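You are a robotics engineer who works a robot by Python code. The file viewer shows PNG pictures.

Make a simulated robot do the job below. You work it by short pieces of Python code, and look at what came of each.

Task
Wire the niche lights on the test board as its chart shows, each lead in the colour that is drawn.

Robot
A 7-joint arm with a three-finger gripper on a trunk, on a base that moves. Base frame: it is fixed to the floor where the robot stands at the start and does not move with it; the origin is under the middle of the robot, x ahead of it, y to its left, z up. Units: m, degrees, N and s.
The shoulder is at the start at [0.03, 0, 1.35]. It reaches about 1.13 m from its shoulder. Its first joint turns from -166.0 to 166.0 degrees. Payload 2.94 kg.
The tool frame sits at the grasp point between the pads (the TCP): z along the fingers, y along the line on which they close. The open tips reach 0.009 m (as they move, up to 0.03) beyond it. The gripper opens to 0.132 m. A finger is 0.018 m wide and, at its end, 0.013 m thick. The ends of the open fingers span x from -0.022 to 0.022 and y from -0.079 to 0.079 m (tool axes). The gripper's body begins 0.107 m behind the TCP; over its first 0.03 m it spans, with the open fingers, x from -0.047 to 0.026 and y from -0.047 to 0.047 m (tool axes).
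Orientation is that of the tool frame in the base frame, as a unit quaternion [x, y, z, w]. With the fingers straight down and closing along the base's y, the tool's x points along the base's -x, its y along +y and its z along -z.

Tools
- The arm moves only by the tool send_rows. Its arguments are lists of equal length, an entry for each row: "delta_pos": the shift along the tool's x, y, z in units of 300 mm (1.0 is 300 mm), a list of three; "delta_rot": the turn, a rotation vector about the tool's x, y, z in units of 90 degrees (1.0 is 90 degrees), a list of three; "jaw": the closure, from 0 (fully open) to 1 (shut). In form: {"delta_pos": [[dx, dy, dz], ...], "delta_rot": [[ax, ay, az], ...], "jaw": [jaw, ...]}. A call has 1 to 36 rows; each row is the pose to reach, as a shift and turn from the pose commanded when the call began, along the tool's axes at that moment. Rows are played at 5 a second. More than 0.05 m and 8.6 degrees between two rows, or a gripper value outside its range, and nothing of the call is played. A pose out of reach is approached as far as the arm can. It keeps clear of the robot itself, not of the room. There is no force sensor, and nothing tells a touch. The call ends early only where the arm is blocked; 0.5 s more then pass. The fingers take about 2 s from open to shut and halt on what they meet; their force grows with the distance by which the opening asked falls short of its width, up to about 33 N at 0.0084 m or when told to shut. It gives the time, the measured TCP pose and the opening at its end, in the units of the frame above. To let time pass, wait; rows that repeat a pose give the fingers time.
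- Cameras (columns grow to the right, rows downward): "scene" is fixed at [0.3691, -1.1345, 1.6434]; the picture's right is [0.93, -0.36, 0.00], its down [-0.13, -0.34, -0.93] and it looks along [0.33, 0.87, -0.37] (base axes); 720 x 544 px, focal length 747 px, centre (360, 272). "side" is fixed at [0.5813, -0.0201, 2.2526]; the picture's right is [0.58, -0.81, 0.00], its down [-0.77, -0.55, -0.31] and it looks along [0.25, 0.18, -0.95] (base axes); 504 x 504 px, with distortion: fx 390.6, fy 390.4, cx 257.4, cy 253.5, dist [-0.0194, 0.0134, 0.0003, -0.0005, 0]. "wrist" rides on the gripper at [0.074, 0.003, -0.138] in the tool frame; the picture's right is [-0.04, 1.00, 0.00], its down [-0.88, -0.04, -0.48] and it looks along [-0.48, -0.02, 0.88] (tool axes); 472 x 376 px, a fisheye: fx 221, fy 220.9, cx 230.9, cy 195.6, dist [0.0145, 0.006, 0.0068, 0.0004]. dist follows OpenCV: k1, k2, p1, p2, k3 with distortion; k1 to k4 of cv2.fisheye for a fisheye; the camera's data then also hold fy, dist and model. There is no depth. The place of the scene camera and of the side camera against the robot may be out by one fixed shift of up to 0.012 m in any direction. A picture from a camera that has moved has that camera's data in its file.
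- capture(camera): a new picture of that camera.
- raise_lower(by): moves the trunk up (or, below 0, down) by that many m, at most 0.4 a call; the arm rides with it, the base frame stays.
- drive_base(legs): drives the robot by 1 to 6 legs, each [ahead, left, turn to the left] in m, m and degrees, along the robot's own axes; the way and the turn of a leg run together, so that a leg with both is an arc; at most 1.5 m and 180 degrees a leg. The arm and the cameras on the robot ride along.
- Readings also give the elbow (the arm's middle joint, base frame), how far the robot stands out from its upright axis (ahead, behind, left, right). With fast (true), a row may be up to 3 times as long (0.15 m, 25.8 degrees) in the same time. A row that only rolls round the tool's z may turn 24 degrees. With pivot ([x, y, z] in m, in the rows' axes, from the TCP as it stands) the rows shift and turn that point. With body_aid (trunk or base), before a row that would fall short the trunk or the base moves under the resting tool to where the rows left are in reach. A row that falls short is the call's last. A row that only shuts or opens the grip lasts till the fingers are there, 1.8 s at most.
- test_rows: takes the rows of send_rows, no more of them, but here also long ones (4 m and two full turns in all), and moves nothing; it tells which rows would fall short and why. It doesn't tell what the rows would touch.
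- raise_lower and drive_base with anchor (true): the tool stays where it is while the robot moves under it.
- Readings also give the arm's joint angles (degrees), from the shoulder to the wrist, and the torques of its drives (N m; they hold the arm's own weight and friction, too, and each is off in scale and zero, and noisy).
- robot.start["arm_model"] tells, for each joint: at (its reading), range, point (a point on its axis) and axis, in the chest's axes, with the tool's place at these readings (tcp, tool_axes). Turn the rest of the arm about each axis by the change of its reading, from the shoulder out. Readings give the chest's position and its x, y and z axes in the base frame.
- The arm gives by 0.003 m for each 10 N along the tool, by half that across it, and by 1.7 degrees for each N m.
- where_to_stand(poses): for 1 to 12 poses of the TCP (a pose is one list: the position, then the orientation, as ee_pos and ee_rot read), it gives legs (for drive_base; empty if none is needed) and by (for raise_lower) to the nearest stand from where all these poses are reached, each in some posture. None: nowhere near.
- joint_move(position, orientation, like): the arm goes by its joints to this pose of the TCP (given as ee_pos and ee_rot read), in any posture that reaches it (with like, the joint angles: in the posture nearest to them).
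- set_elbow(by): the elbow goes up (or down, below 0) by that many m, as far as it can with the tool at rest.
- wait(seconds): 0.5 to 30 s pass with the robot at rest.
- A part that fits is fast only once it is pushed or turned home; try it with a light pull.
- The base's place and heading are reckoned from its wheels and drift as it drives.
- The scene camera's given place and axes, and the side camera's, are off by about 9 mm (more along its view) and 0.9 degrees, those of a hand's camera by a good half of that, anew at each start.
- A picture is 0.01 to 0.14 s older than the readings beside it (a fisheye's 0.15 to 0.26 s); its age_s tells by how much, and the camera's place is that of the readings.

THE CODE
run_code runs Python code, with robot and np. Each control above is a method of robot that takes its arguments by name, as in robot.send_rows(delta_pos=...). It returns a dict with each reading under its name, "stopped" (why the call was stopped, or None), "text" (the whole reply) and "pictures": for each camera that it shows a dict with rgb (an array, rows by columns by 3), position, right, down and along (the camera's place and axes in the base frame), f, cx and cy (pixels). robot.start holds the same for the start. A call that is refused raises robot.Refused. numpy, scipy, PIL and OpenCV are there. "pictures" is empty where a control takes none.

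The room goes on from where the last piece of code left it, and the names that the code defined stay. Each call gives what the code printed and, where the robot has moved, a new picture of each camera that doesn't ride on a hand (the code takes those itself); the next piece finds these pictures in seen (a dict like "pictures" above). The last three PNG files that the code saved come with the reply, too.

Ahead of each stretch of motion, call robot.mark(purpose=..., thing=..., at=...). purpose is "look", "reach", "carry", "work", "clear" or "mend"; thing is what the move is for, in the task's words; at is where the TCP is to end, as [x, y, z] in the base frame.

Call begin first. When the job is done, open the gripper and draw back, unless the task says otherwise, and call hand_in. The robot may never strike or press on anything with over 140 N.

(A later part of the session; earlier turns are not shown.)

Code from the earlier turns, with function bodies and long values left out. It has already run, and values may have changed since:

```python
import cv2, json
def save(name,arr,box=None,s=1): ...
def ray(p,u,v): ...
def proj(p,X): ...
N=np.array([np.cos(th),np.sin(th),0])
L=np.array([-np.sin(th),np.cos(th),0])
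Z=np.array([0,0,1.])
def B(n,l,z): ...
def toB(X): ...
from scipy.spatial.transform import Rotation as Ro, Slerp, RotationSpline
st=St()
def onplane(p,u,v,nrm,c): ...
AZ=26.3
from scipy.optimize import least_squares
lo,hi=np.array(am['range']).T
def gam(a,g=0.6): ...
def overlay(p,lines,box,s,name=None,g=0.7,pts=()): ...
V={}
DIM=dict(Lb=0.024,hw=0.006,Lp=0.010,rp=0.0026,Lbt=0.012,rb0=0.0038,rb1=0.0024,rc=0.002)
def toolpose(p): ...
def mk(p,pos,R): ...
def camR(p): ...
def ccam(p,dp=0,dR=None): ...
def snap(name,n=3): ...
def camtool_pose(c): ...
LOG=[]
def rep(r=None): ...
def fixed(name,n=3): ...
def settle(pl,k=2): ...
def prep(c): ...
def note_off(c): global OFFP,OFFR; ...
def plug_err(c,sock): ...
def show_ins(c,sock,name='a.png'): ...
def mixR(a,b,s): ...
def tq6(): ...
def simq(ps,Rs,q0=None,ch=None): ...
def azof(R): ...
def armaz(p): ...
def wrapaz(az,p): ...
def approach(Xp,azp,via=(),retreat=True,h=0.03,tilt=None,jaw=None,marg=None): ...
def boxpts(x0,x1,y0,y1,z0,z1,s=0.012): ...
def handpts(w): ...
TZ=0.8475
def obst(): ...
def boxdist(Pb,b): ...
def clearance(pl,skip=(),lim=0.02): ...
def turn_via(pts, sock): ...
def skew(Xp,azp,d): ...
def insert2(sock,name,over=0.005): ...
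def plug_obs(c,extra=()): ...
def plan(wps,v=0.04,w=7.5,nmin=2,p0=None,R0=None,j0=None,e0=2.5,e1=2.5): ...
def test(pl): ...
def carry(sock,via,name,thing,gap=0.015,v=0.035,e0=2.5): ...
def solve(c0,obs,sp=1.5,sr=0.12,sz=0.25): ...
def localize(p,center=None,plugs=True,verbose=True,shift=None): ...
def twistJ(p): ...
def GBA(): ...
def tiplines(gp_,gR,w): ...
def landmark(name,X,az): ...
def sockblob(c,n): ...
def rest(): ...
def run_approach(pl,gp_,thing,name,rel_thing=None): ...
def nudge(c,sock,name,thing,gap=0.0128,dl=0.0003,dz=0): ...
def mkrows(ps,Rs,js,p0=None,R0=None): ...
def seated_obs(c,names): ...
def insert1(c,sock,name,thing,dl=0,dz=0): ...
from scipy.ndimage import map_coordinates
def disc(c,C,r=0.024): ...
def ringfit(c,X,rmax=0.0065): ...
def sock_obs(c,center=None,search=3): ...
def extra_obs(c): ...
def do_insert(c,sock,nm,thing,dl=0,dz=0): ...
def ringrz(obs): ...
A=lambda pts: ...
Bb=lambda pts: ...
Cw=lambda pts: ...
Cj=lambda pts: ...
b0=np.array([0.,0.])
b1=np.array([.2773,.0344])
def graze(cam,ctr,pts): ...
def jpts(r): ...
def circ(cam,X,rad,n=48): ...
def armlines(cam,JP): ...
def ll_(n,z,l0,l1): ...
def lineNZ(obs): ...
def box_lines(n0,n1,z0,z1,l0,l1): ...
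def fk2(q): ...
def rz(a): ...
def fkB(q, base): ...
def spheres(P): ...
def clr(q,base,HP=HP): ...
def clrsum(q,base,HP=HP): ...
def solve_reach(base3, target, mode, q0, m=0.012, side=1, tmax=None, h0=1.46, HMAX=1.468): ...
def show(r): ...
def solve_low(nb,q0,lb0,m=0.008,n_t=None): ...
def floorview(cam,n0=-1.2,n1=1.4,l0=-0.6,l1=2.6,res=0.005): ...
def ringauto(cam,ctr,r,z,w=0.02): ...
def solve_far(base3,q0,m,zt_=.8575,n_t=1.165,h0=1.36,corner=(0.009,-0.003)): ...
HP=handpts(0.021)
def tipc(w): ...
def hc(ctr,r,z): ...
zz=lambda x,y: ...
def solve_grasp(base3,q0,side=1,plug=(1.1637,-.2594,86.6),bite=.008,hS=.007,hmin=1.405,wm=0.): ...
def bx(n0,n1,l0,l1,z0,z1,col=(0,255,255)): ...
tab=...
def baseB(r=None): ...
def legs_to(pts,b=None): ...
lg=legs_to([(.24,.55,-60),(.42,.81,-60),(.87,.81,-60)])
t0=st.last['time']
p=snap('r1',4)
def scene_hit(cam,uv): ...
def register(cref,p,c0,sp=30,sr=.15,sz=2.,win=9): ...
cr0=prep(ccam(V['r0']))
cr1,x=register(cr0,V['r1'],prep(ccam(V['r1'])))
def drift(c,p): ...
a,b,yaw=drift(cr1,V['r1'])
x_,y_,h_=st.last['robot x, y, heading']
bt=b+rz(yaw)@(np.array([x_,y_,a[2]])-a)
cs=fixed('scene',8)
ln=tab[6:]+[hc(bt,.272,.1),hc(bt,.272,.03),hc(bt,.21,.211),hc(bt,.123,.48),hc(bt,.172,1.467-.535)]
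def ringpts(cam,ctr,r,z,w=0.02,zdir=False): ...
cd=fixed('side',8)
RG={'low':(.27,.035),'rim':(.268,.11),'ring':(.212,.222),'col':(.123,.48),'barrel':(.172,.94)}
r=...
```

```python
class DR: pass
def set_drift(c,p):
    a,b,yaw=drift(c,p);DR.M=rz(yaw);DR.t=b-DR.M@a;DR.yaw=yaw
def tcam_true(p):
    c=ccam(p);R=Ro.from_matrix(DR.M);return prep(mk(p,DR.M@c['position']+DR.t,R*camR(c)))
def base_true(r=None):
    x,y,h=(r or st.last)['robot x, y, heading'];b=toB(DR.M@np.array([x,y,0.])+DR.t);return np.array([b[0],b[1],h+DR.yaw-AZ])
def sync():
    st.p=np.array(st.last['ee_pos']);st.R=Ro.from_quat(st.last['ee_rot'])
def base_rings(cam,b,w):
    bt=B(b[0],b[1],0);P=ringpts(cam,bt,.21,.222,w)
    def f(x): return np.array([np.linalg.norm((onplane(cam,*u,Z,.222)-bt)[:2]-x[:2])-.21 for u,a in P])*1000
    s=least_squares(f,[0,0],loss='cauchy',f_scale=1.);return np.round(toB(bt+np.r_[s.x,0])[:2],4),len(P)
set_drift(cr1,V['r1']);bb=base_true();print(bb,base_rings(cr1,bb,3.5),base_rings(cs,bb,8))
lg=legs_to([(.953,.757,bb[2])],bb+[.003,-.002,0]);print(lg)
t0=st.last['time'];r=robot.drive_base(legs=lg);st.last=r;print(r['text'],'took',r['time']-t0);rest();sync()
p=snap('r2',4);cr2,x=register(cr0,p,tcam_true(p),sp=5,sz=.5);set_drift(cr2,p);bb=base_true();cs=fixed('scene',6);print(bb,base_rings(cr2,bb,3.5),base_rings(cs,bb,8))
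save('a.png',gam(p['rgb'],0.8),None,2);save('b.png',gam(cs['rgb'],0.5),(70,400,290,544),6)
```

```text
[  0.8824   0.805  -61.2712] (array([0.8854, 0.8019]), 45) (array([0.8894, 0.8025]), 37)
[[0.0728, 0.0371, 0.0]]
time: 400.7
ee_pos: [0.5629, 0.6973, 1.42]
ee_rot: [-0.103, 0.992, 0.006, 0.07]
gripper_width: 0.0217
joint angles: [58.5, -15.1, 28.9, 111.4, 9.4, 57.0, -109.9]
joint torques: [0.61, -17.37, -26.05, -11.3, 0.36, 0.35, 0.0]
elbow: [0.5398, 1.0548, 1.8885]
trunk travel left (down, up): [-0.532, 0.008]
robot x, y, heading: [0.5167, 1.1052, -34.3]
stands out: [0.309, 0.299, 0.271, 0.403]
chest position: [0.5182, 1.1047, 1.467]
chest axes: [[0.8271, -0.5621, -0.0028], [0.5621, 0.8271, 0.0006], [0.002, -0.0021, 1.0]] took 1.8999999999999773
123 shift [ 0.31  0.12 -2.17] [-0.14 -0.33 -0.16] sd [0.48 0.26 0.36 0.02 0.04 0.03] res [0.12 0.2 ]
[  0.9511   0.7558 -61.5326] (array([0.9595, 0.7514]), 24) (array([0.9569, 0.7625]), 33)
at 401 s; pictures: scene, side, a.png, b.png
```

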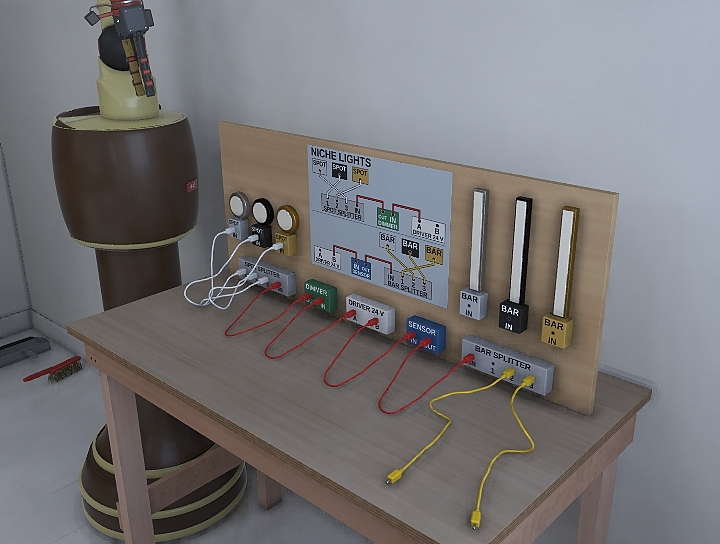

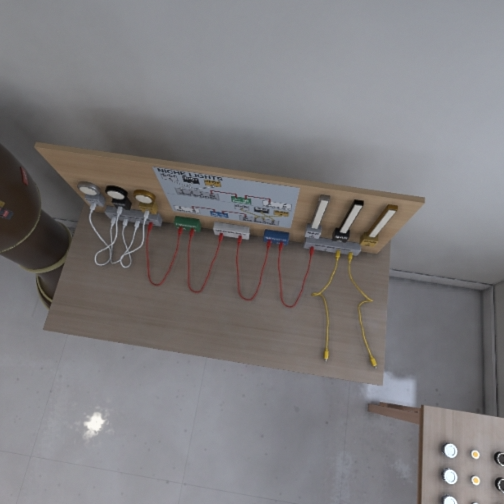

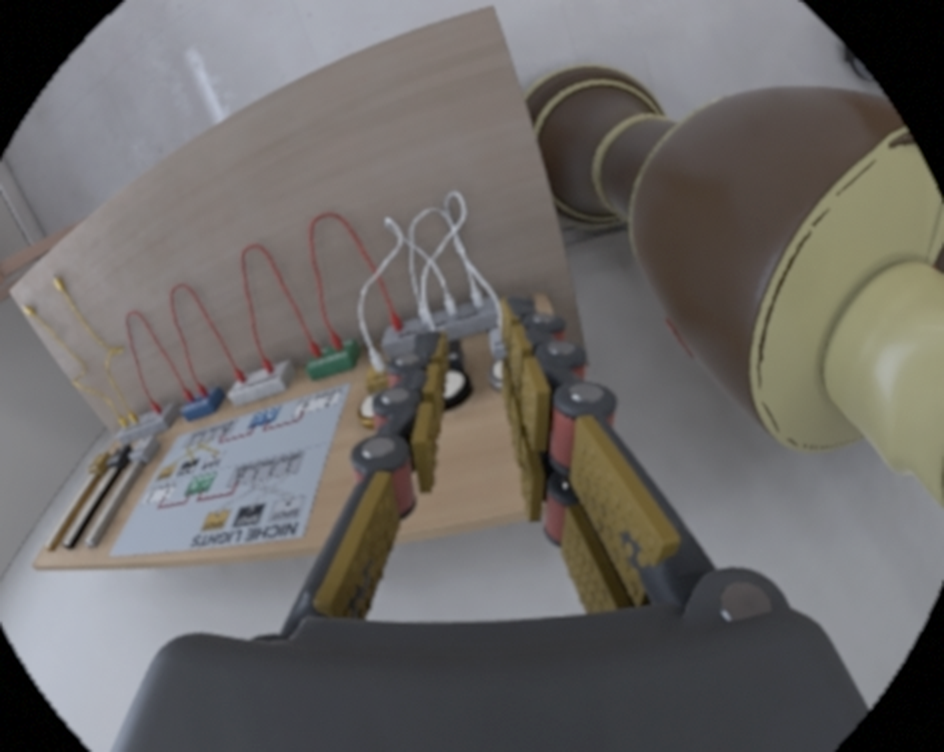

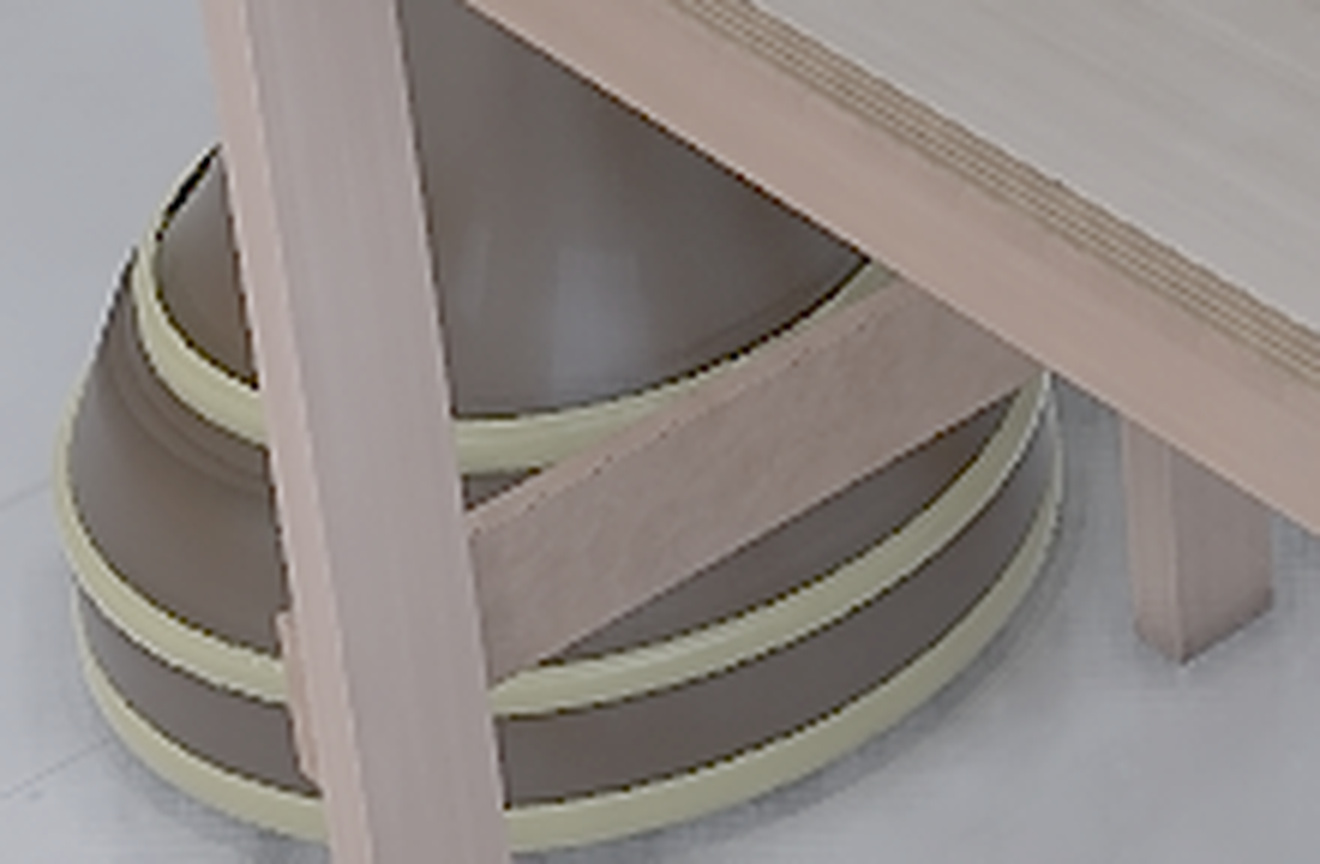

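```python
lg=legs_to([(.956,.698,-61.4)],[.953,.754,-61.4]);print(lg)
t0=st.last['time'];r=robot.drive_base(legs=lg);st.last=r;print(r['stopped'],r['text'],'took',r['time']-t0);rest();sync()
p=snap('r3',4);cr3,x=register(cr2,p,tcam_true(p),sp=5,sz=.5);print(base_true());set_drift(cr3,p);bb=base_true();cs=fixed('scene',6);print(bb,base_rings(cs,bb,8))
save('a.png',gam(p['rgb'],0.8),None,2);save('b.png',gam(cs['rgb'],0.5),(70,400,290,544),6)
```

```text
[[0.0506, -0.0242, 0.0]]
None time: 402.9
ee_pos: [0.5899, 0.6506, 1.4197]
ee_rot: [-0.103, 0.992, 0.007, 0.07]
gripper_width: 0.0217
joint angles: [58.4, -15.0, 28.9, 111.3, 9.4, 57.0, -109.8]
joint torques: [0.51, -17.8, -26.45, -11.35, 0.34, 0.46, 0.04]
elbow: [0.5659, 1.0081, 1.8904]
trunk travel left (down, up): [-0.532, 0.008]
robot x, y, heading: [0.5399, 1.0633, -34.4]
stands out: [0.31, 0.283, 0.27, 0.405]
chest position: [0.5467, 1.0555, 1.4668]
chest axes: [[0.8273, -0.5618, -0.0033], [0.5618, 0.8273, 0.0018], [0.0017, -0.0033, 1.0]] took 1.6999999999999886
126 shift [ 4.01 -0.35 -1.43] [-0.32 -0.3  -0.1 ] sd [0.42 0.24 0.29 0.02 0.04 0.02] res [0.2  0.14]
[  0.9527   0.708  -61.6326]
[  0.9574   0.7074 -61.7348] (array([0.9609, 0.7071]), 15)
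at 403 s; pictures: scene, side, a.png, b.png
```

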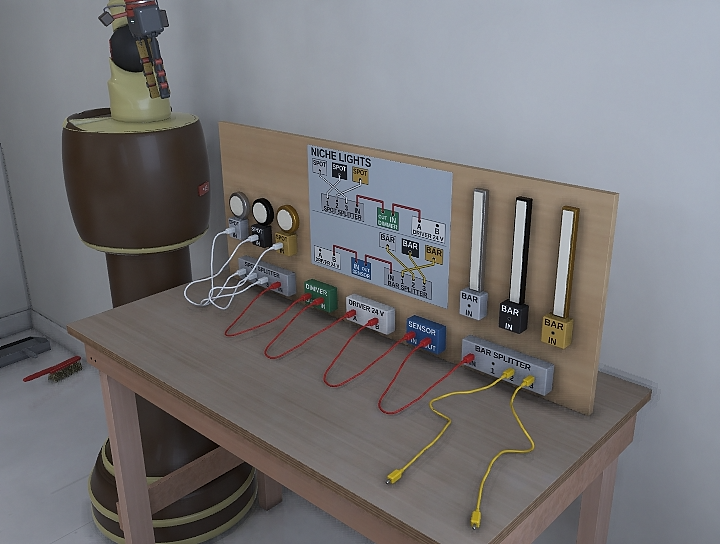

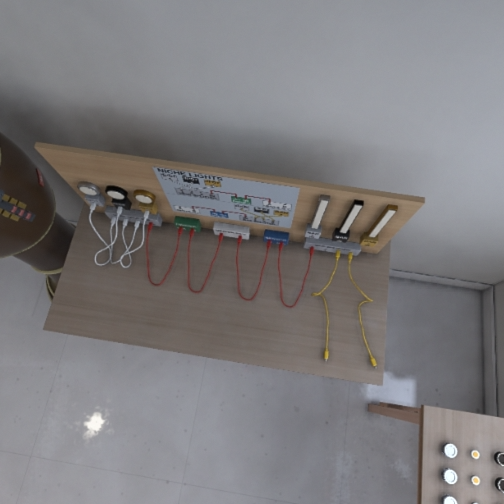

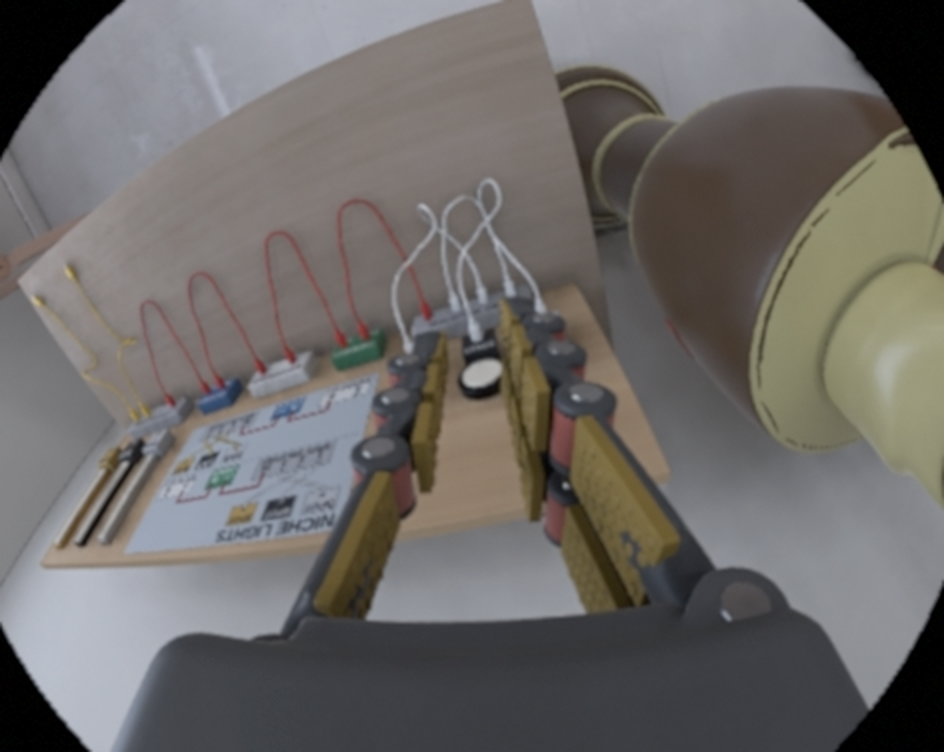

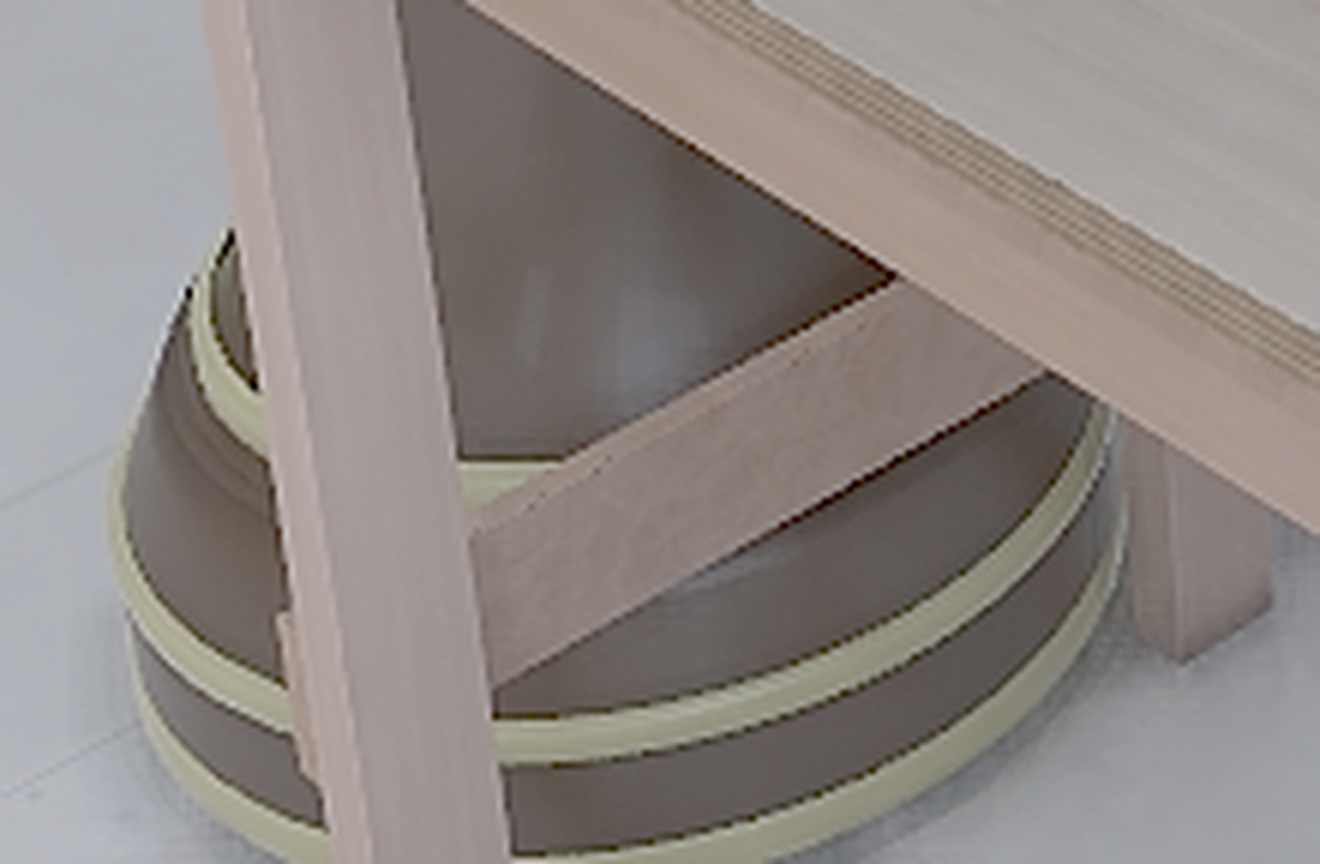

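```python
import inspect
print(st.last['text'])
print(HP.shape,HP.min(0),HP.max(0))
```

```text
time: 403.4
ee_pos: [0.589, 0.651, 1.4205]
ee_rot: [-0.102, 0.992, 0.006, 0.07]
gripper_width: 0.0217
joint angles: [58.3, -14.9, 28.9, 111.3, 9.4, 57.0, -109.6]
joint torques: [0.24, -16.63, -25.56, -11.65, 0.25, 0.33, -0.03]
elbow: [0.566, 1.0054, 1.8905]
trunk travel left (down, up): [-0.532, 0.008]
robot x, y, heading: [0.5398, 1.0635, -34.4]
stands out: [0.308, 0.283, 0.27, 0.404]
chest position: [0.5461, 1.0589, 1.4675]
chest axes: [[0.8273, -0.5618, -0.0017], [0.5618, 0.8273, 0.0009], [0.0009, -0.0017, 1.0]]
(606, 3) [-0.048 -0.047 -0.25 ] [0.102  0.047  0.0292]
at 403 s; pictures: none, as the robot has not moved
```

```python
from PIL import Image
ps=robot.capture(camera='scene')['pictures']['scene'];pd=robot.capture(camera='side')['pictures']['side'];pw=robot.capture(camera='wrist')['pictures']['wrist']
Image.fromarray(ps['rgb']).resize((1440,1088),Image.LANCZOS).save('a.png');Image.fromarray(pd['rgb']).resize((1260,1260),Image.LANCZOS).save('b.png');Image.fromarray(pw['rgb']).resize((1180,940),Image.LANCZOS).save('c.png')
print(base_true())
```

```text
[  0.9574   0.7074 -61.7348]
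at 403 s; pictures: a.png, b.png, c.png
```

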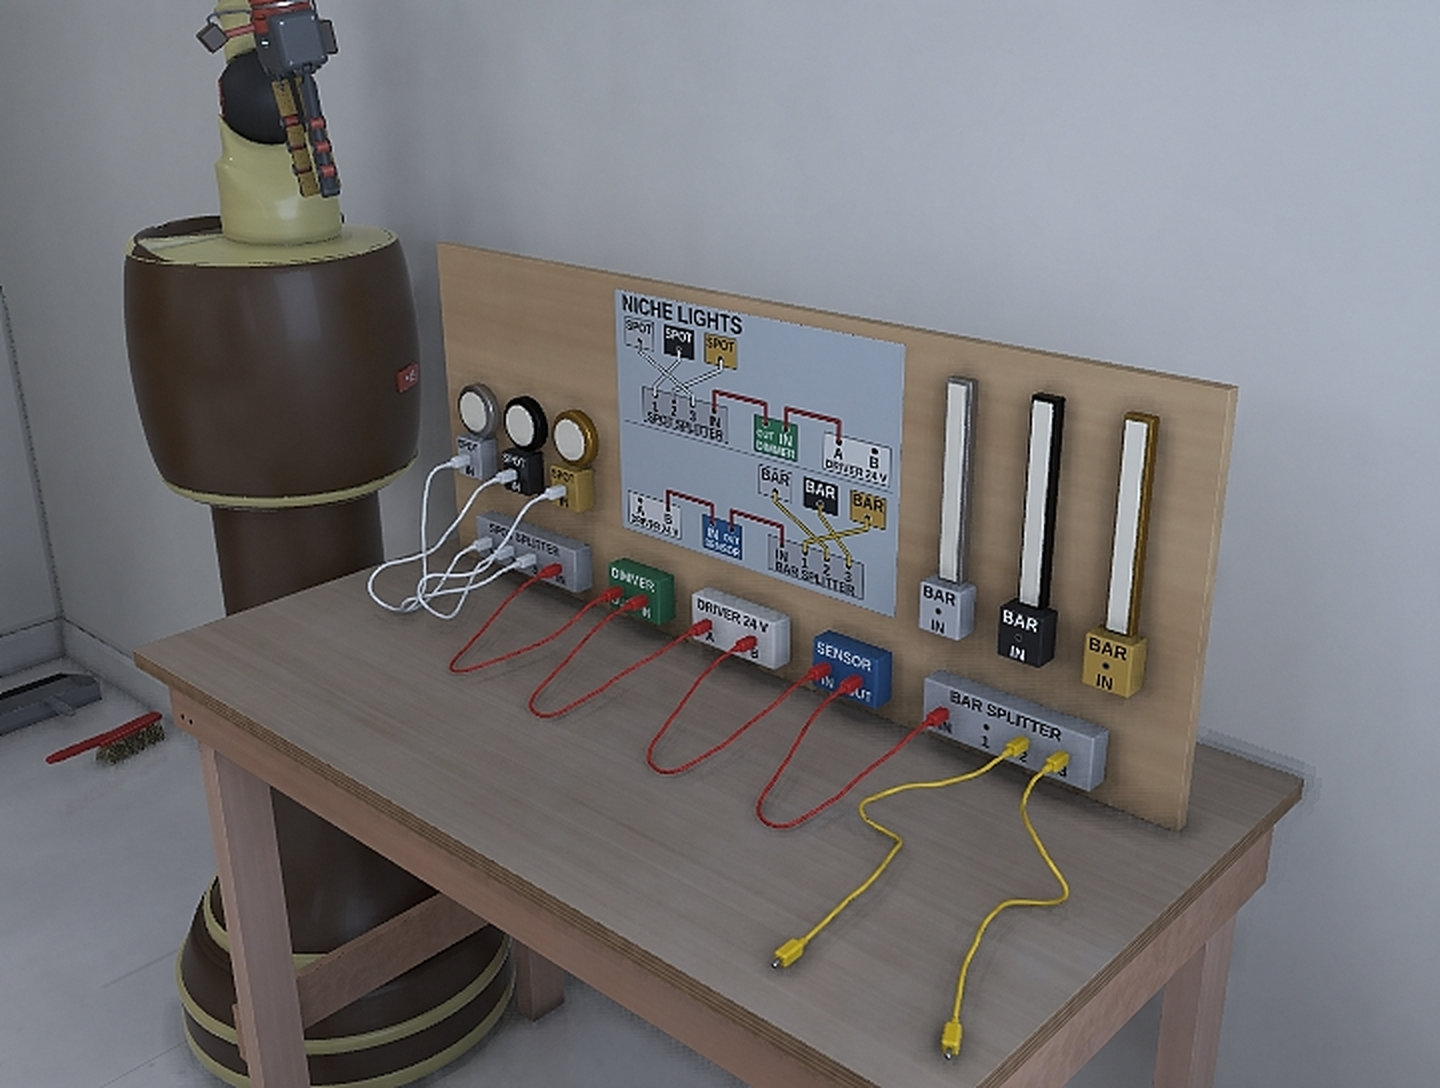

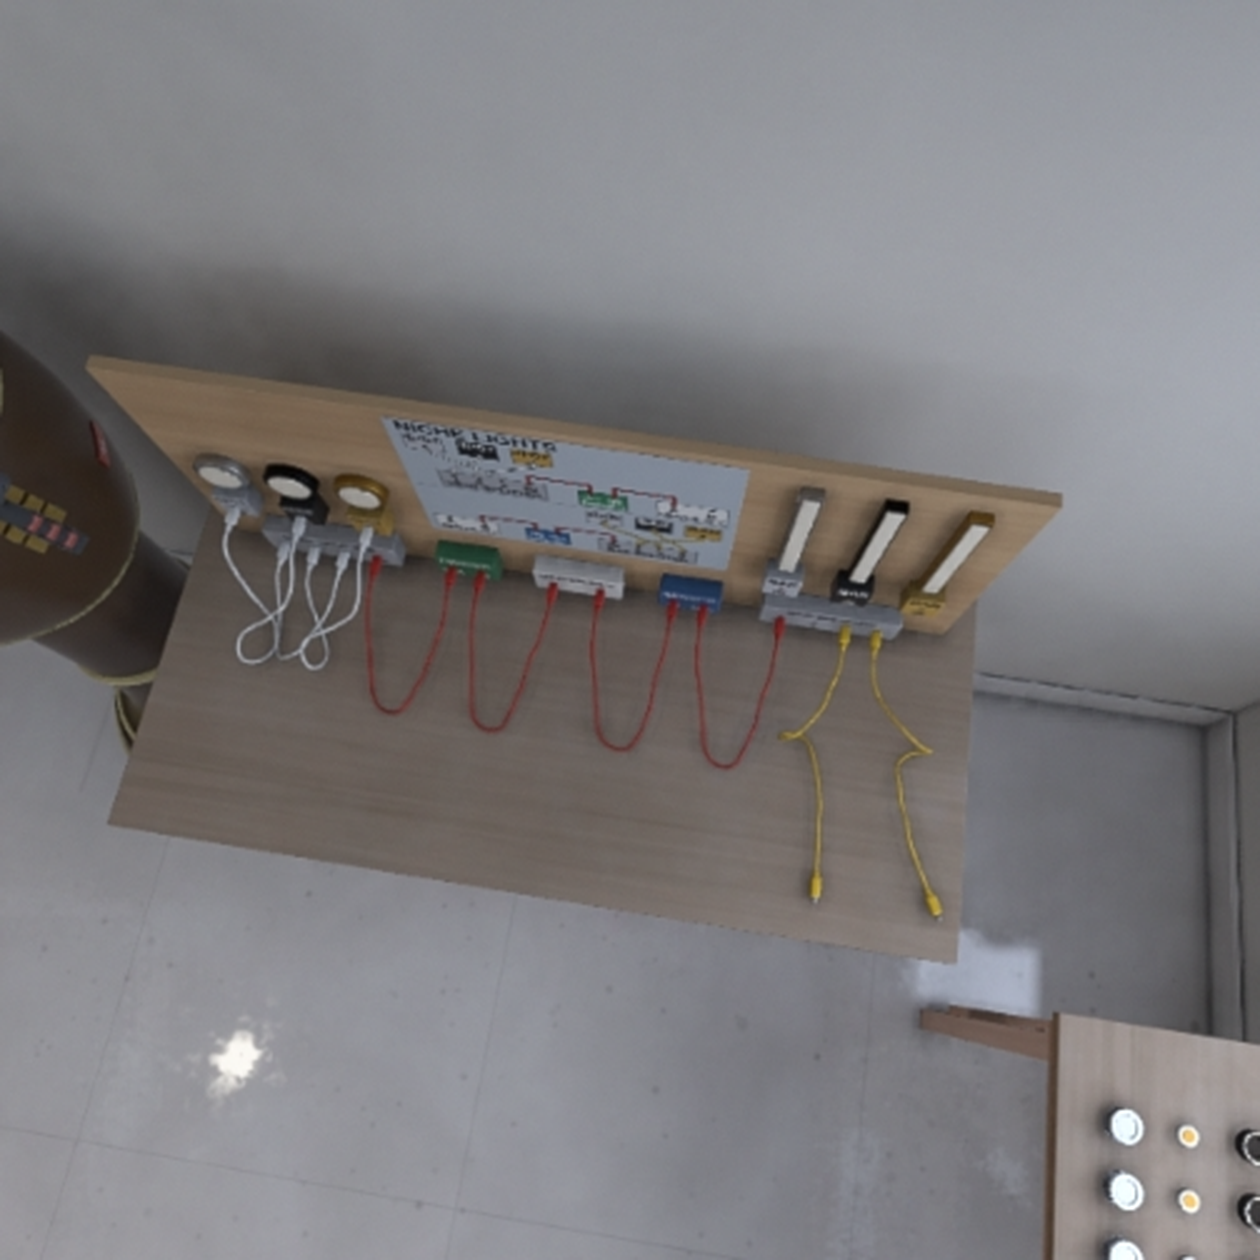

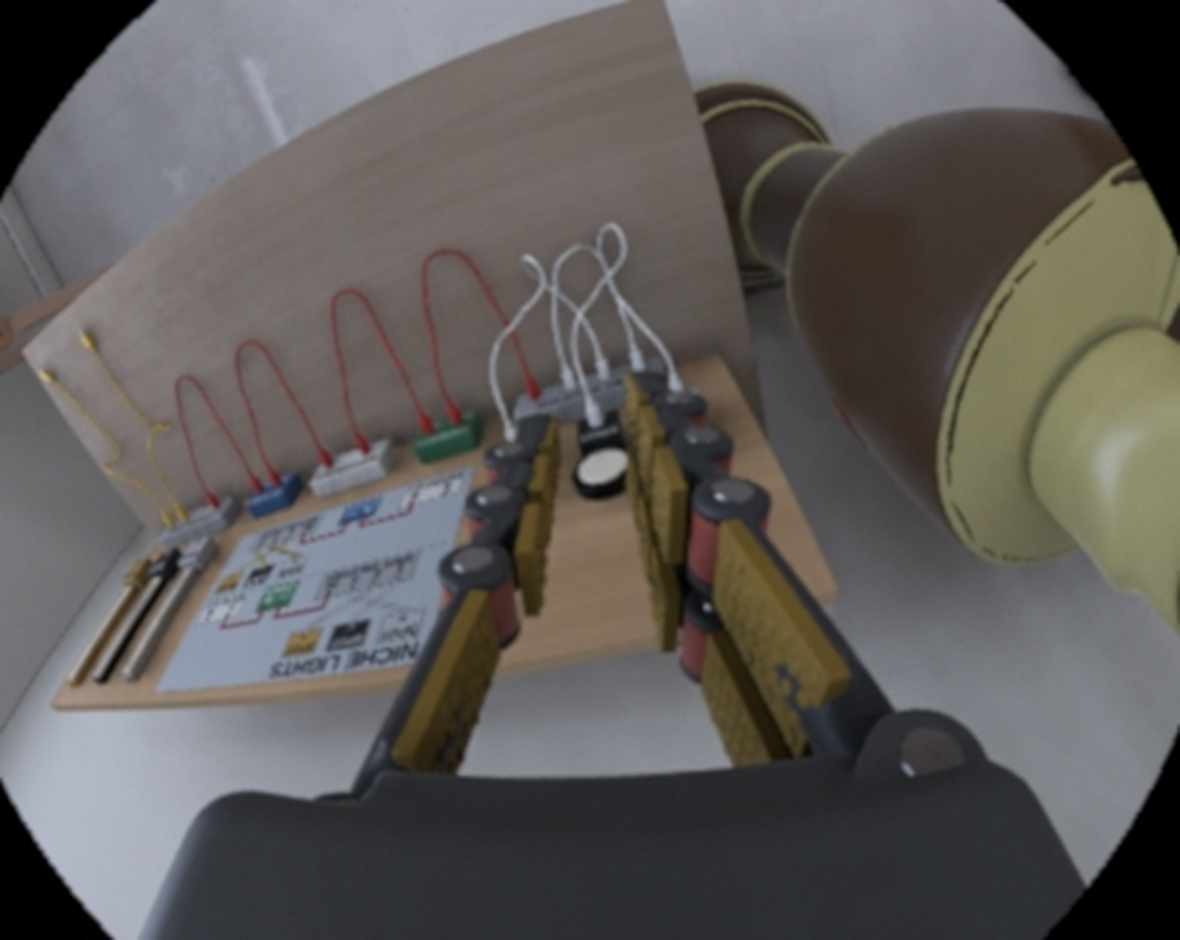

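```python
import types
print(lg, DR.yaw, DR.t)
q0=[11,95,-8,53,-106,21,-80]
for nb_,lb_ in [(.958,.707),(.958,.70),(.958,.694),(.963,.694),(.953,.694)]:
    for bite in (.008,.005):
        r=solve_grasp((nb_,lb_,-61.7),q0,bite=bite,hmin=1.37);print(nb_,lb_,bite,round(r['m']*1000,1),end=' ');show(r)
```

```text
[[0.0506, -0.0242, 0.0]] -1.0348357432693287 [-0.014   0.0048 -0.0036]
0.958 0.707 0.008 -9.0 True tilt 51.3 q [  11.   95.   -8.   51. -109.   19.  -79.] h 1.37 tcp [ 1.169 -0.251  0.881] elb,wr [[1.104, 0.251, 1.326], [1.194, -0.043, 1.048]] {'board': (-0.009, 0.0527), 'wall': (0.0161, 0.0149), 'table': (0.1159, 0.0001)} y [-0.93 -0.15  0.33]
0.958 0.707 0.005 -6.3 True tilt 51.1 q [  11.   94.   -7.   51. -108.   20.  -80.] h 1.37 tcp [ 1.169 -0.248  0.881] elb,wr [[1.106, 0.252, 1.328], [1.197, -0.041, 1.049]] {'board': (-0.0063, 0.0542), 'wall': (0.0133, 0.0131), 'table': (0.1165, 0.0001)} y [-0.93 -0.14  0.33]
0.958 0.7 0.008 -2.9 True tilt 50.7 q [  11.   93.   -7.   52. -107.   20.  -80.] h 1.37 tcp [ 1.169 -0.251  0.881] elb,wr [[1.108, 0.245, 1.332], [1.199, -0.046, 1.051]] {'board': (-0.0029, 0.0551), 'wall': (0.0111, 0.0118), 'table': (0.1177, 0.0001)} y [-0.94 -0.14  0.33]
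0.958 0.7 0.005 -0.3 True tilt 50.3 q [  11.   93.   -7.   53. -107.   20.  -80.] h 1.37 tcp [ 1.17  -0.249  0.881] elb,wr [[1.108, 0.245, 1.335], [1.199, -0.045, 1.052]] {'board': (-0.0003, 0.0555), 'wall': (0.0106, 0.0114), 'table': (0.1189, 0.0001)} y [-0.93 -0.14  0.33]
0.958 0.694 0.008 2.2 True tilt 50.2 q [  11.   92.   -6.   53. -106.   21.  -81.] h 1.37 tcp [ 1.17  -0.252  0.881] elb,wr [[1.11, 0.239, 1.337], [1.202, -0.048, 1.053]] {'board': (0.0022, 0.0567), 'wall': (0.0079, 0.0099), 'table': (0.1192, 0.0001)} y [-0.94 -0.13  0.33]
0.958 0.694 0.005 4.6 True tilt 50.1 q [  10.   92.   -5.   53. -105.   22.  -81.] h 1.37 tcp [ 1.17  -0.249  0.881] elb,wr [[1.112, 0.24, 1.338], [1.205, -0.046, 1.053]] {'board': (0.0046, 0.058), 'wall': (0.0051, 0.0081), 'table': (0.1195, 0.0001)} y [-0.94 -0.12  0.33]
0.963 0.694 0.008 4.7 True tilt 50.1 q [  11.   91.   -5.   53. -106.   21.  -80.] h 1.37 tcp [ 1.17  -0.252  0.881] elb,wr [[1.113, 0.239, 1.338], [1.203, -0.049, 1.053]] {'board': (0.0047, 0.0571), 'wall': (0.0072, 0.0094), 'table': (0.1195, 0.0001)} y [-0.94 -0.12  0.33]
0.963 0.694 0.005 6.8 True tilt 50.1 q [  11.   92.   -6.   54. -107.   21.  -79.] h 1.37 tcp [ 1.17  -0.249  0.881] elb,wr [[1.113, 0.239, 1.341], [1.203, -0.046, 1.053]] {'board': (0.0068, 0.0573), 'wall': (0.0068, 0.0091), 'table': (0.1195, 0.0001)} y [-0.94 -0.12  0.33]
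0.953 0.694 0.008 -0.4 True tilt 50.3 q [  10.   93.   -8.   53. -105.   21.  -81.] h 1.37 tcp [ 1.17  -0.252  0.881] elb,wr [[1.107, 0.24, 1.336], [1.201, -0.048, 1.052]] {'board': (-0.0004, 0.0563), 'wall': (0.0088, 0.0104), 'table': (0.1189, 0.0001)} y [-0.94 -0.13  0.33]
0.953 0.694 0.005 2.1 True tilt 50.2 q [  10.   92.   -6.   53. -105.   22.  -81.] h 1.37 tcp [ 1.17  -0.249  0.881] elb,wr [[1.109, 0.241, 1.337], [1.204, -0.046, 1.053]] {'board': (0.0021, 0.0578), 'wall': (0.0059, 0.0085), 'table': (0.1192, 0.0001)} y [-0.94 -0.12  0.33]
at 403 s; pictures: none, as the robot has not moved
```

```python
for k,c in zip(['r0','r1','r2','r3'],[cr0,cr1,cr2,cr3]):
    print(k,np.round(toB(np.array(V[k]['chest'])),4),np.round(toB(c['position']),4),np.round(toB(ccam(V[k])['position']),4),np.round(np.degrees(np.arctan2(V[k]['chax'][0][1],V[k]['chax'][0][0]))-AZ,2))
cs=fixed('scene',6)
save('a.png',gam(cs['rgb'],.5),(70,380,310,544),5)
b=base_true();print(b,base_rings(cs,b,3))
```

```text
r0 [ 0.2688 -0.0848  1.4681] [0.6525 0.4443 1.5452] [0.6525 0.4443 1.5452] -26.31
r1 [0.8854 0.8099 1.4672] [0.6502 0.4443 1.5454] [0.6574 0.4461 1.5453] -60.52
r2 [0.9541 0.7624 1.4672] [0.7186 0.3976 1.5425] [0.7266 0.3995 1.545 ] -60.5
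r3 [0.9587 0.7073 1.4675] [0.7254 0.3429 1.5412] [0.73   0.3448 1.5452] -60.48
[  0.9574   0.7074 -61.7348] (array([0.9607, 0.705 ]), 7)
at 403 s; pictures: a.png
```

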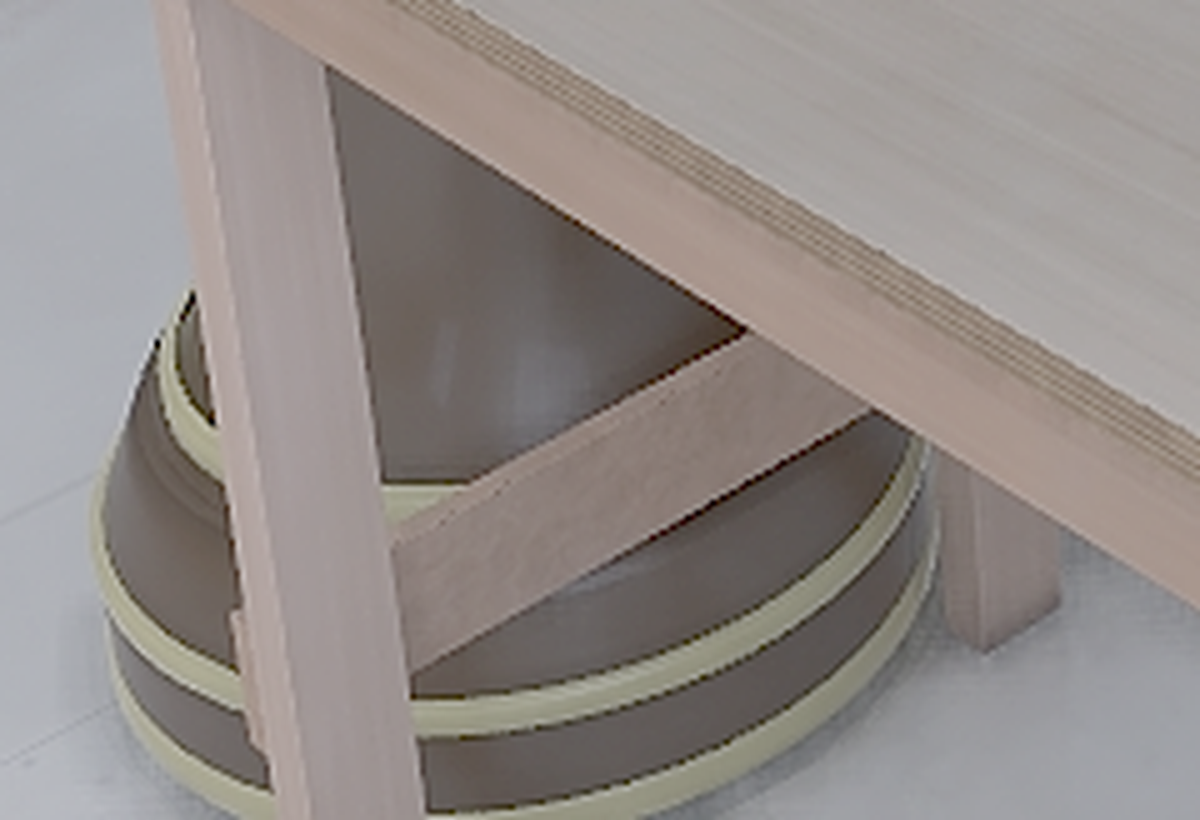

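```python
for k in ['q1','q3','q4h','r0','r1','r2','r3']:
    print(k,V[k]['chest'],V[k]['chax'],np.round(toB(np.array(V[k]['chax'][2])),4),np.round(toB(V[k]['ee']),4))
print(bb,x_,y_,h_,bt,b0,b1)
print(robot.start['text'][:1500])
```

```text
q1 [0.2782, 0.0409, 1.1952] [[1.0, -0.0002, -0.0019], [0.0002, 1.0, -0.0053], [0.0019, 0.0053, 1.0]] [0.0041 0.0039 1.    ] [0.6576 0.3157 0.911 ]
q3 [0.281, 0.04, 1.1958] [[1.0, -0.0003, -0.0042], [0.0002, 1.0, -0.0052], [0.0042, 0.0052, 1.0]] [0.0061 0.0028 1.    ] [0.9761 0.1762 1.0402]
q4h [0.2823, 0.0414, 1.1954] [[1.0, -0.0006, -0.0048], [0.0006, 1.0, -0.0057], [0.0048, 0.0057, 1.0]] [0.0068 0.003  1.    ] [0.9913 0.1748 1.0399]
r0 [0.2785, 0.0431, 1.4681] [[1.0, -0.0002, -0.0016], [0.0002, 1.0, -0.0059], [0.0016, 0.0059, 1.0]] [0.004  0.0046 1.    ] [0.7385 0.4211 1.4205]
r1 [0.4349, 1.1184, 1.4672] [[0.8269, -0.5624, -0.0017], [0.5624, 0.8269, 0.0008], [0.001, -0.0016, 1.0]] [ 0.0002 -0.0019  1.    ] [0.7446 0.4234 1.4202]
r2 [0.5176, 1.1062, 1.4672] [[0.827, -0.5621, -0.0019], [0.5621, 0.827, 0.0009], [0.001, -0.0018, 1.0]] [ 0.0001 -0.0021  1.    ] [0.8136 0.3775 1.4198]
r3 [0.5461, 1.0589, 1.4675] [[0.8273, -0.5618, -0.0017], [0.5618, 0.8273, 0.0009], [0.0009, -0.0017, 1.0]] [ 0.0001 -0.0019  1.    ] [0.8165 0.3226 1.4205]
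[  0.9574   0.7074 -61.7348] 0.4343 1.1182 -34.2 [0.4344 1.1127 1.4204] [0. 0.] [0.2773 0.0344]
time: 0.0
ee_pos: [0.4674, -0.2621, 1.3711]
ee_rot: [0.0, 1.0, -0.001, -0.001]
gripper_width: 0.1321
joint angles: [31.0, -2.8, 24.1, 91.8, 0.1, 66.7, -31.1]
joint torques: [0.68, -25.79, -29.69, -12.55, 0.13, 0.22, 0.0]
elbow: [0.1245, -0.0545, 1.7663]
trunk travel left (down, up): [-0.414, 0.126]
robot x, y, heading: [-0.0001, 0.0021, 0.3]
stands out: [0.529, 0.27, 0.271, 0.35]
chest position: [0.0048, -0.0011, 1.3491]
chest axes: [[1.0, 0.0, -0.0032], [0.0, 1.0, 0.0007], [0.0032, -0.0007, 1.0]]
at 403 s; pictures: none, as the robot has not moved
```

```python
def chest_true(r=None):
    r=r or st.last;c=toB(DR.M@np.array(r['chest position'])+DR.t);a=np.array(r['chest axes']);return c,np.degrees(np.arctan2(a[0][1],a[0][0]))+DR.yaw-AZ
ct_,hd=chest_true();print(ct_,hd,DIM)
def b3(c,hd): v=rz(hd)@[.005,0,0];return (c[0]-v[0],c[1]-v[1],hd)
for dl in (0,-.008):
  for hm in (1.40,1.34,1.28):
    for bite in (.004,):
        r=solve_grasp(b3(ct_+[0,dl,0],hd),q0,bite=bite,hmin=hm);print(dl,hm,bite,round(r['m']*1000,1),end=' ');show(r)
        o=clr(r['q'],r['base']);print('   board',np.round(o['board'][0]*1000).astype(int),'\n   wall',np.round(o['wall'][0][-8:]*1000).astype(int))
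```

```text
[0.9609 0.7004 1.4639] -61.514340818735775 {'Lb': 0.024, 'hw': 0.006, 'Lp': 0.01, 'rp': 0.0026, 'Lbt': 0.012, 'rb0': 0.0038, 'rb1': 0.0024, 'rc': 0.002, 'rr': 0.002}
0 1.4 0.004 -6.5 True tilt 51.6 q [  11.   99.   -9.   48. -107.   21.  -80.] h 1.4 tcp [ 1.17  -0.247  0.88 ] elb,wr [[1.108, 0.254, 1.325], [1.2, -0.039, 1.047]] {'board': (-0.0065, 0.0559), 'wall': (0.0099, 0.011), 'table': (0.1149, 0.0001)} y [-0.94 -0.13  0.33]
   board [208 157 107  61  26  26  16  10   4  -1  -5  -7  -5  -5  -7  -4   2   9  17  24  24  29  34  38  43  47  52  57  61  66  70  75  79  84  84  81  78] 
   wall [26 22 18 14 10 10 15 20]
0 1.34 0.004 -2.8 True tilt 50.3 q [  11.   90.   -5.   53. -108.   20.  -80.] h 1.355 tcp [ 1.169 -0.247  0.881] elb,wr [[1.106, 0.248, 1.333], [1.196, -0.043, 1.052]] {'board': (-0.0028, 0.0538), 'wall': (0.0142, 0.0136), 'table': (0.1188, 0.0001)} y [-0.93 -0.15  0.33]
   board [193 141  92  46  15  15   7   4   1  -2  -3  -2   0   0  -3  -3   1   7  15  22  22  27  31  35  40  44  49  53  58  62  67  71  75  80  80  77  75] 
   wall [30 26 22 18 14 14 19 23]
0 1.28 0.004 -2.8 True tilt 50.3 q [  11.   90.   -5.   53. -108.   20.  -80.] h 1.355 tcp [ 1.169 -0.247  0.881] elb,wr [[1.106, 0.248, 1.333], [1.196, -0.043, 1.052]] {'board': (-0.0028, 0.0538), 'wall': (0.0142, 0.0136), 'table': (0.1188, 0.0001)} y [-0.93 -0.15  0.33]
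   board [193 141  92  46  15  15   7   4   1  -2  -3  -2   0   0  -3  -3   1   7  15  22  22  27  31  35  40  44  49  53  58  62  67  71  75  80  80  77  75] 
   wall [30 26 22 18 14 14 19 23]
-0.008 1.4 0.004 0.8 True tilt 51.0 q [  10.   98.   -9.   50. -105.   22.  -80.] h 1.4 tcp [ 1.17  -0.247  0.881] elb,wr [[1.112, 0.247, 1.332], [1.206, -0.042, 1.049]] {'board': (0.0008, 0.0582), 'wall': (0.0042, 0.0075), 'table': (0.1167, 0.0001)} y [-0.94 -0.11  0.33]
   board [201 150 101  57  26  26  18  13   8   4   1   1   3   3   1   2   7  14  22  30  30  34  39  43  48  53  57  62  67  71  76  81  85  90  90  86  83] 
   wall [21 17 13  8  4  4 10 15]
-0.008 1.34 0.004 3.6 True tilt 50.1 q [  11.   90.   -4.   53. -105.   21.  -81.] h 1.363 tcp [ 1.17  -0.248  0.881] elb,wr [[1.111, 0.242, 1.337], [1.203, -0.045, 1.053]] {'board': (0.0036, 0.0575), 'wall': (0.0066, 0.009), 'table': (0.1194, 0.0001)} y [-0.94 -0.12  0.33]
   board [188 137  89  47  21  21  15  11   8   5   4   4   7   7   4   4   7  13  21  28  28  33  37  42  46  51  56  60  65  69  74  78  83  87  87  84  81] 
   wall [23 19 15 11  7  7 12 17]
-0.008 1.28 0.004 3.6 True tilt 50.1 q [  11.   90.   -4.   53. -105.   21.  -81.] h 1.363 tcp [ 1.17  -0.248  0.881] elb,wr [[1.111, 0.242, 1.337], [1.203, -0.045, 1.053]] {'board': (0.0036, 0.0575), 'wall': (0.0066, 0.009), 'table': (0.1194, 0.0001)} y [-0.94 -0.12  0.33]
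   board [188 137  89  47  21  21  15  11   8   5   4   4   7   7   4   4   7  13  21  28  28  33  37  42  46  51  56  60  65  69  74  78  83  87  87  84  81] 
   wall [23 19 15 11  7  7 12 17]
at 403 s; pictures: none, as the robot has not moved
```

```python
DR.t[2]=0
for t_,p_,R_,r_ in LOG[::6]+LOG[-4:]:
    q=np.array(r_['joint angles']);t,R,P=fk2(q)
    print(round(t_,1),q,'wrist d,z',np.round([np.linalg.norm((P[5]-P[1])[:2]),(P[5]-P[1])[2],np.linalg.norm(P[5]-P[1])],3),round(r_['chest position'][2],3))
for q3 in (-20,-10,-5,0,5,10,20):
    P=fk2([0,90,q3,50,0,0,0])[2];print(q3,round(np.linalg.norm(P[3]-P[1]),4),np.round(P[2]-P[1],3),np.round(P[3]-P[1],3),round(np.linalg.norm(P[5]-P[3]),4))
```

```text
28.1 [-25.8  11.8  51.3  86.3  10.4  23.7 -39.9] wrist d,z [ 0.51  -0.05   0.512] 1.2
35.1 [-37.9  30.5  36.5  64.6  -2.2  40.   13.6] wrist d,z [0.672 0.    0.672] 1.201
47.1 [-28.8  30.3  35.6  66.8  -0.5  39.6   2.8] wrist d,z [ 0.665 -0.001  0.665] 1.2
62.5 [ -1.7  40.8  29.6  55.    4.4  47.6 -27.5] wrist d,z [0.731 0.002 0.731] 1.2
78.1 [-10.1  35.2  30.6  64.5   3.8  42.3 -18.5] wrist d,z [0.691 0.003 0.691] 1.195
106.7 [  8.2  51.   21.3  46.8   5.5  54.  -37.1] wrist d,z [0.78  0.007 0.78 ] 1.197
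120.6 [ -4.5  -6.7  16.8  82.8   5.   80.9 -40. ] wrist d,z [0.467 0.457 0.653] 1.195
142.9 [-59.6  50.8  22.   46.1  -5.4  53.5  36.5] wrist d,z [0.781 0.005 0.781] 1.196
164.8 [-56.7  48.3  23.4  49.3  -5.1  52.5  33.8] wrist d,z [0.767 0.003 0.767] 1.195
181.9 [-13.8  33.4  32.   65.5   2.5  41.8 -14.1] wrist d,z [0.683 0.005 0.683] 1.195
198.0 [-22.7  31.8  32.1  68.7   1.3  40.5  -4.2] wrist d,z [0.669 0.004 0.669] 1.195
228.9 [-54.4  41.3  25.7  59.8  -5.8  45.5  32.1] wrist d,z [0.725 0.004 0.725] 1.195
237.4 [-54.7  17.8  42.4  89.1 -12.2  24.8  52.4] wrist d,z [ 0.53  -0.045  0.531] 1.196
262.0 [ -15.     0.3   47.6  108.1    3.7   31.6 -170.9] wrist d,z [ 0.401 -0.016  0.401] 1.195
280.4 [-41.6  36.   27.5  67.9  -3.1  41.6  17.4] wrist d,z [0.687 0.003 0.687] 1.197
298.0 [-50.4  40.4  24.6  63.7  -5.1  43.1  27.4] wrist d,z [0.713 0.002 0.713] 1.196
310.7 [ -66.7   18.3   38.5   88.6    5.6   41.7 -157.6] wrist d,z [ 0.549 -0.016  0.549] 1.195
322.8 [-61.5  53.1  10.8  43.1  -4.8  66.3  37.2] wrist d,z [0.805 0.115 0.813] 1.196
341.6 [-55.9  40.7  17.6  56.7  -4.7  57.4  31.9] wrist d,z [0.749 0.116 0.758] 1.197
360.1 [-49.   33.9  20.9  64.6  -3.5  52.6  24.6] wrist d,z [0.711 0.115 0.72 ] 1.195
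359.4 [-48.7  35.6  20.1  63.   -3.   54.5  24.1] wrist d,z [0.72  0.113 0.729] 1.195
360.1 [-49.   33.9  20.9  64.6  -3.5  52.6  24.6] wrist d,z [0.711 0.115 0.72 ] 1.195
368.9 [-78.7  23.6  18.7  70.4  -8.4  64.3  70.8] wrist d,z [0.668 0.221 0.703] 1.468
398.8 [  58.4  -15.    28.9  111.3    9.4   57.  -109.7] wrist d,z [0.397 0.22  0.454] 1.467
-20 0.4495 [ 0.224 -0.     0.001] [0.448 0.    0.039] 0.4148
-10 0.451 [ 0.224 -0.     0.001] [ 0.451  0.    -0.001] 0.4148
-5 0.4505 [ 0.224 -0.     0.001] [ 0.45  -0.    -0.021] 0.4148
0 0.4491 [ 0.224 -0.     0.001] [ 0.447 -0.    -0.04 ] 0.4148
5 0.4468 [ 0.224 -0.     0.001] [ 0.443 -0.    -0.06 ] 0.4148
10 0.4437 [ 0.224 -0.     0.001] [ 0.437 -0.    -0.078] 0.4148
20 0.435 [ 0.224 -0.     0.001] [ 0.42  -0.    -0.114] 0.4148
at 403 s; pictures: none, as the robot has not moved
```

```python
MB=np.array([N,L,Z]).T   # board -> base axes
def od(t,R):
    # true board coordinates -> odometry base frame
    return DR.M.T@(MB@np.array(t,float)-DR.t),Ro.from_matrix(DR.M.T@MB@R)
def tru(p,R): return MB.T@(DR.M@np.array(p)+DR.t),MB.T@DR.M@R.as_matrix()
def base4(r=None):
    c,hd=chest_true(r);return list(b3(c,hd))+[c[2]]
def armcheck(pl,base=None,q0=None,every=2):
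    base=base or base4();q=np.array(q0 if q0 is not None else st.last['joint angles']);out=[]
    for i,(p,R) in enumerate(zip(pl[0],pl[1])):
        t,Rm=tru(p,R)
        for it in range(6):
            t1,R1,P=fkB(q,base);e=np.r_[t-t1,Ro.from_matrix(Rm@R1.T).as_rotvec()*.3];J=np.zeros((6,7))
            for k in range(7):
                dq=np.zeros(7);dq[k]=.01;t2,R2,_=fkB(q+dq,base);J[:,k]=np.r_[t2-t1,Ro.from_matrix(R2@R1.T).as_rotvec()*.3]/.01
            q=np.clip(q+np.linalg.lstsq(J,e,rcond=1e-4)[0],lo,hi)
        out.append(q.copy())
        if i%every==0 or i==len(pl[0])-1: print(i,np.round(t,3),np.round(q),round(np.linalg.norm(e)*1000,1),clrsum(q,base))
    return np.array(out)
print(tru(st.p,st.R)[0],fkB(np.array(st.last['joint angles']),base4())[0])
G=solve_grasp(b3(ct_+[0,-.008,0],hd),q0,bite=.004,hmin=1.34)
Rf=G['R'];print(np.round(Rf,3))
Rl=rz(-1.5)@Rf
t_now,R_now=tru(st.p,st.R)
sl=Slerp([0,1],Ro.from_matrix([R_now,Rl]))
W=[((1.0,.10,1.43),sl(.55).as_matrix()),((1.13,-.08,1.36),sl(.95).as_matrix()),((1.152,-.19,1.18),Rl),((1.152,-.243,.985),Rl)]
pl=settle(plan([od(*w) for w in W],v=.035,w=6))
Q=armcheck(pl);test(pl)
```

```text
[0.8117 0.3183 1.4205] [0.8125 0.3225 1.4226]
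[[ 0.326 -0.937 -0.125]
 [-0.642 -0.122 -0.757]
 [ 0.694  0.327 -0.641]]
0 [0.815 0.315 1.421] [  57.  -14.   29.  111.    9.   56. -109.] 0.0 {}
2 [0.843 0.286 1.424] [  49.  -15.   29.  110.    5.   53. -108.] 0.0 {}
4 [0.877 0.248 1.427] [  40.  -14.   29.  109.   -2.   49. -106.] 0.0 {}
6 [0.91  0.209 1.429] [  32.  -12.   30.  107.   -9.   46. -104.] 0.0 {}
8 [0.944 0.17  1.43 ] [  26.  -10.   30.  104.  -18.   43. -103.] 0.0 {}
10 [0.977 0.129 1.43 ] [  20.   -7.   31.  101.  -26.   41. -103.] 0.0 {}
12 [1.01  0.088 1.43 ] [  16.   -3.   32.   97.  -35.   38. -103.] 0.0 {}
14 [1.047 0.044 1.421] [  12.    1.   33.   92.  -45.   36. -103.] 0.0 {}
16 [ 1.084 -0.002  1.404] [   9.    6.   35.   87.  -55.   32. -103.] 0.0 {}
18 [ 1.115 -0.046  1.381] [   8.   11.   38.   81.  -67.   29. -102.] 0.0 {'wall': (0.0354, 0.0424)}
20 [ 1.132 -0.088  1.353] [   9.   16.   41.   75.  -78.   25. -101.] 0.0 {'board': (0.1776, 0.0453), 'wall': (0.0303, 0.037)}
22 [ 1.143 -0.131  1.3  ] [  9.  25.  42.  66. -82.  24. -99.] 0.0 {'board': (0.1342, 0.0321), 'wall': (0.0226, 0.0293)}
24 [ 1.15  -0.17   1.227] [ 10.  35.  43.  56. -88.  23. -96.] 0.0 {'board': (0.0862, 0.0388), 'wall': (0.0187, 0.0244)}
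26 [ 1.152 -0.198  1.157] [ 11.  46.  43.  46. -92.  22. -94.] 0.0 {'board': (0.0667, 0.0402), 'wall': (0.0192, 0.0238)}
28 [ 1.152 -0.221  1.088] [ 11.  58.  39.  38. -93.  21. -94.] 0.0 {'board': (0.0608, 0.0403), 'wall': (0.0191, 0.0237)}
30 [ 1.152 -0.238  1.015] [ 12.  73.  31.  30. -91.  21. -95.] 0.0 {'board': (0.0389, 0.0402), 'wall': (0.0192, 0.0238)}
32 [ 1.152 -0.243  0.985] [ 12.  79.  27.  27. -90.  21. -97.] 0.0 {'board': (0.0291, 0.0401), 'wall': (0.0193, 0.0239)}
34 [ 1.152 -0.243  0.985] [ 12.  79.  27.  27. -90.  21. -97.] 0.0 {'board': (0.0291, 0.0401), 'wall': (0.0193, 0.0239)}
35 every row is in reach
at 403 s; pictures: scene, side
```

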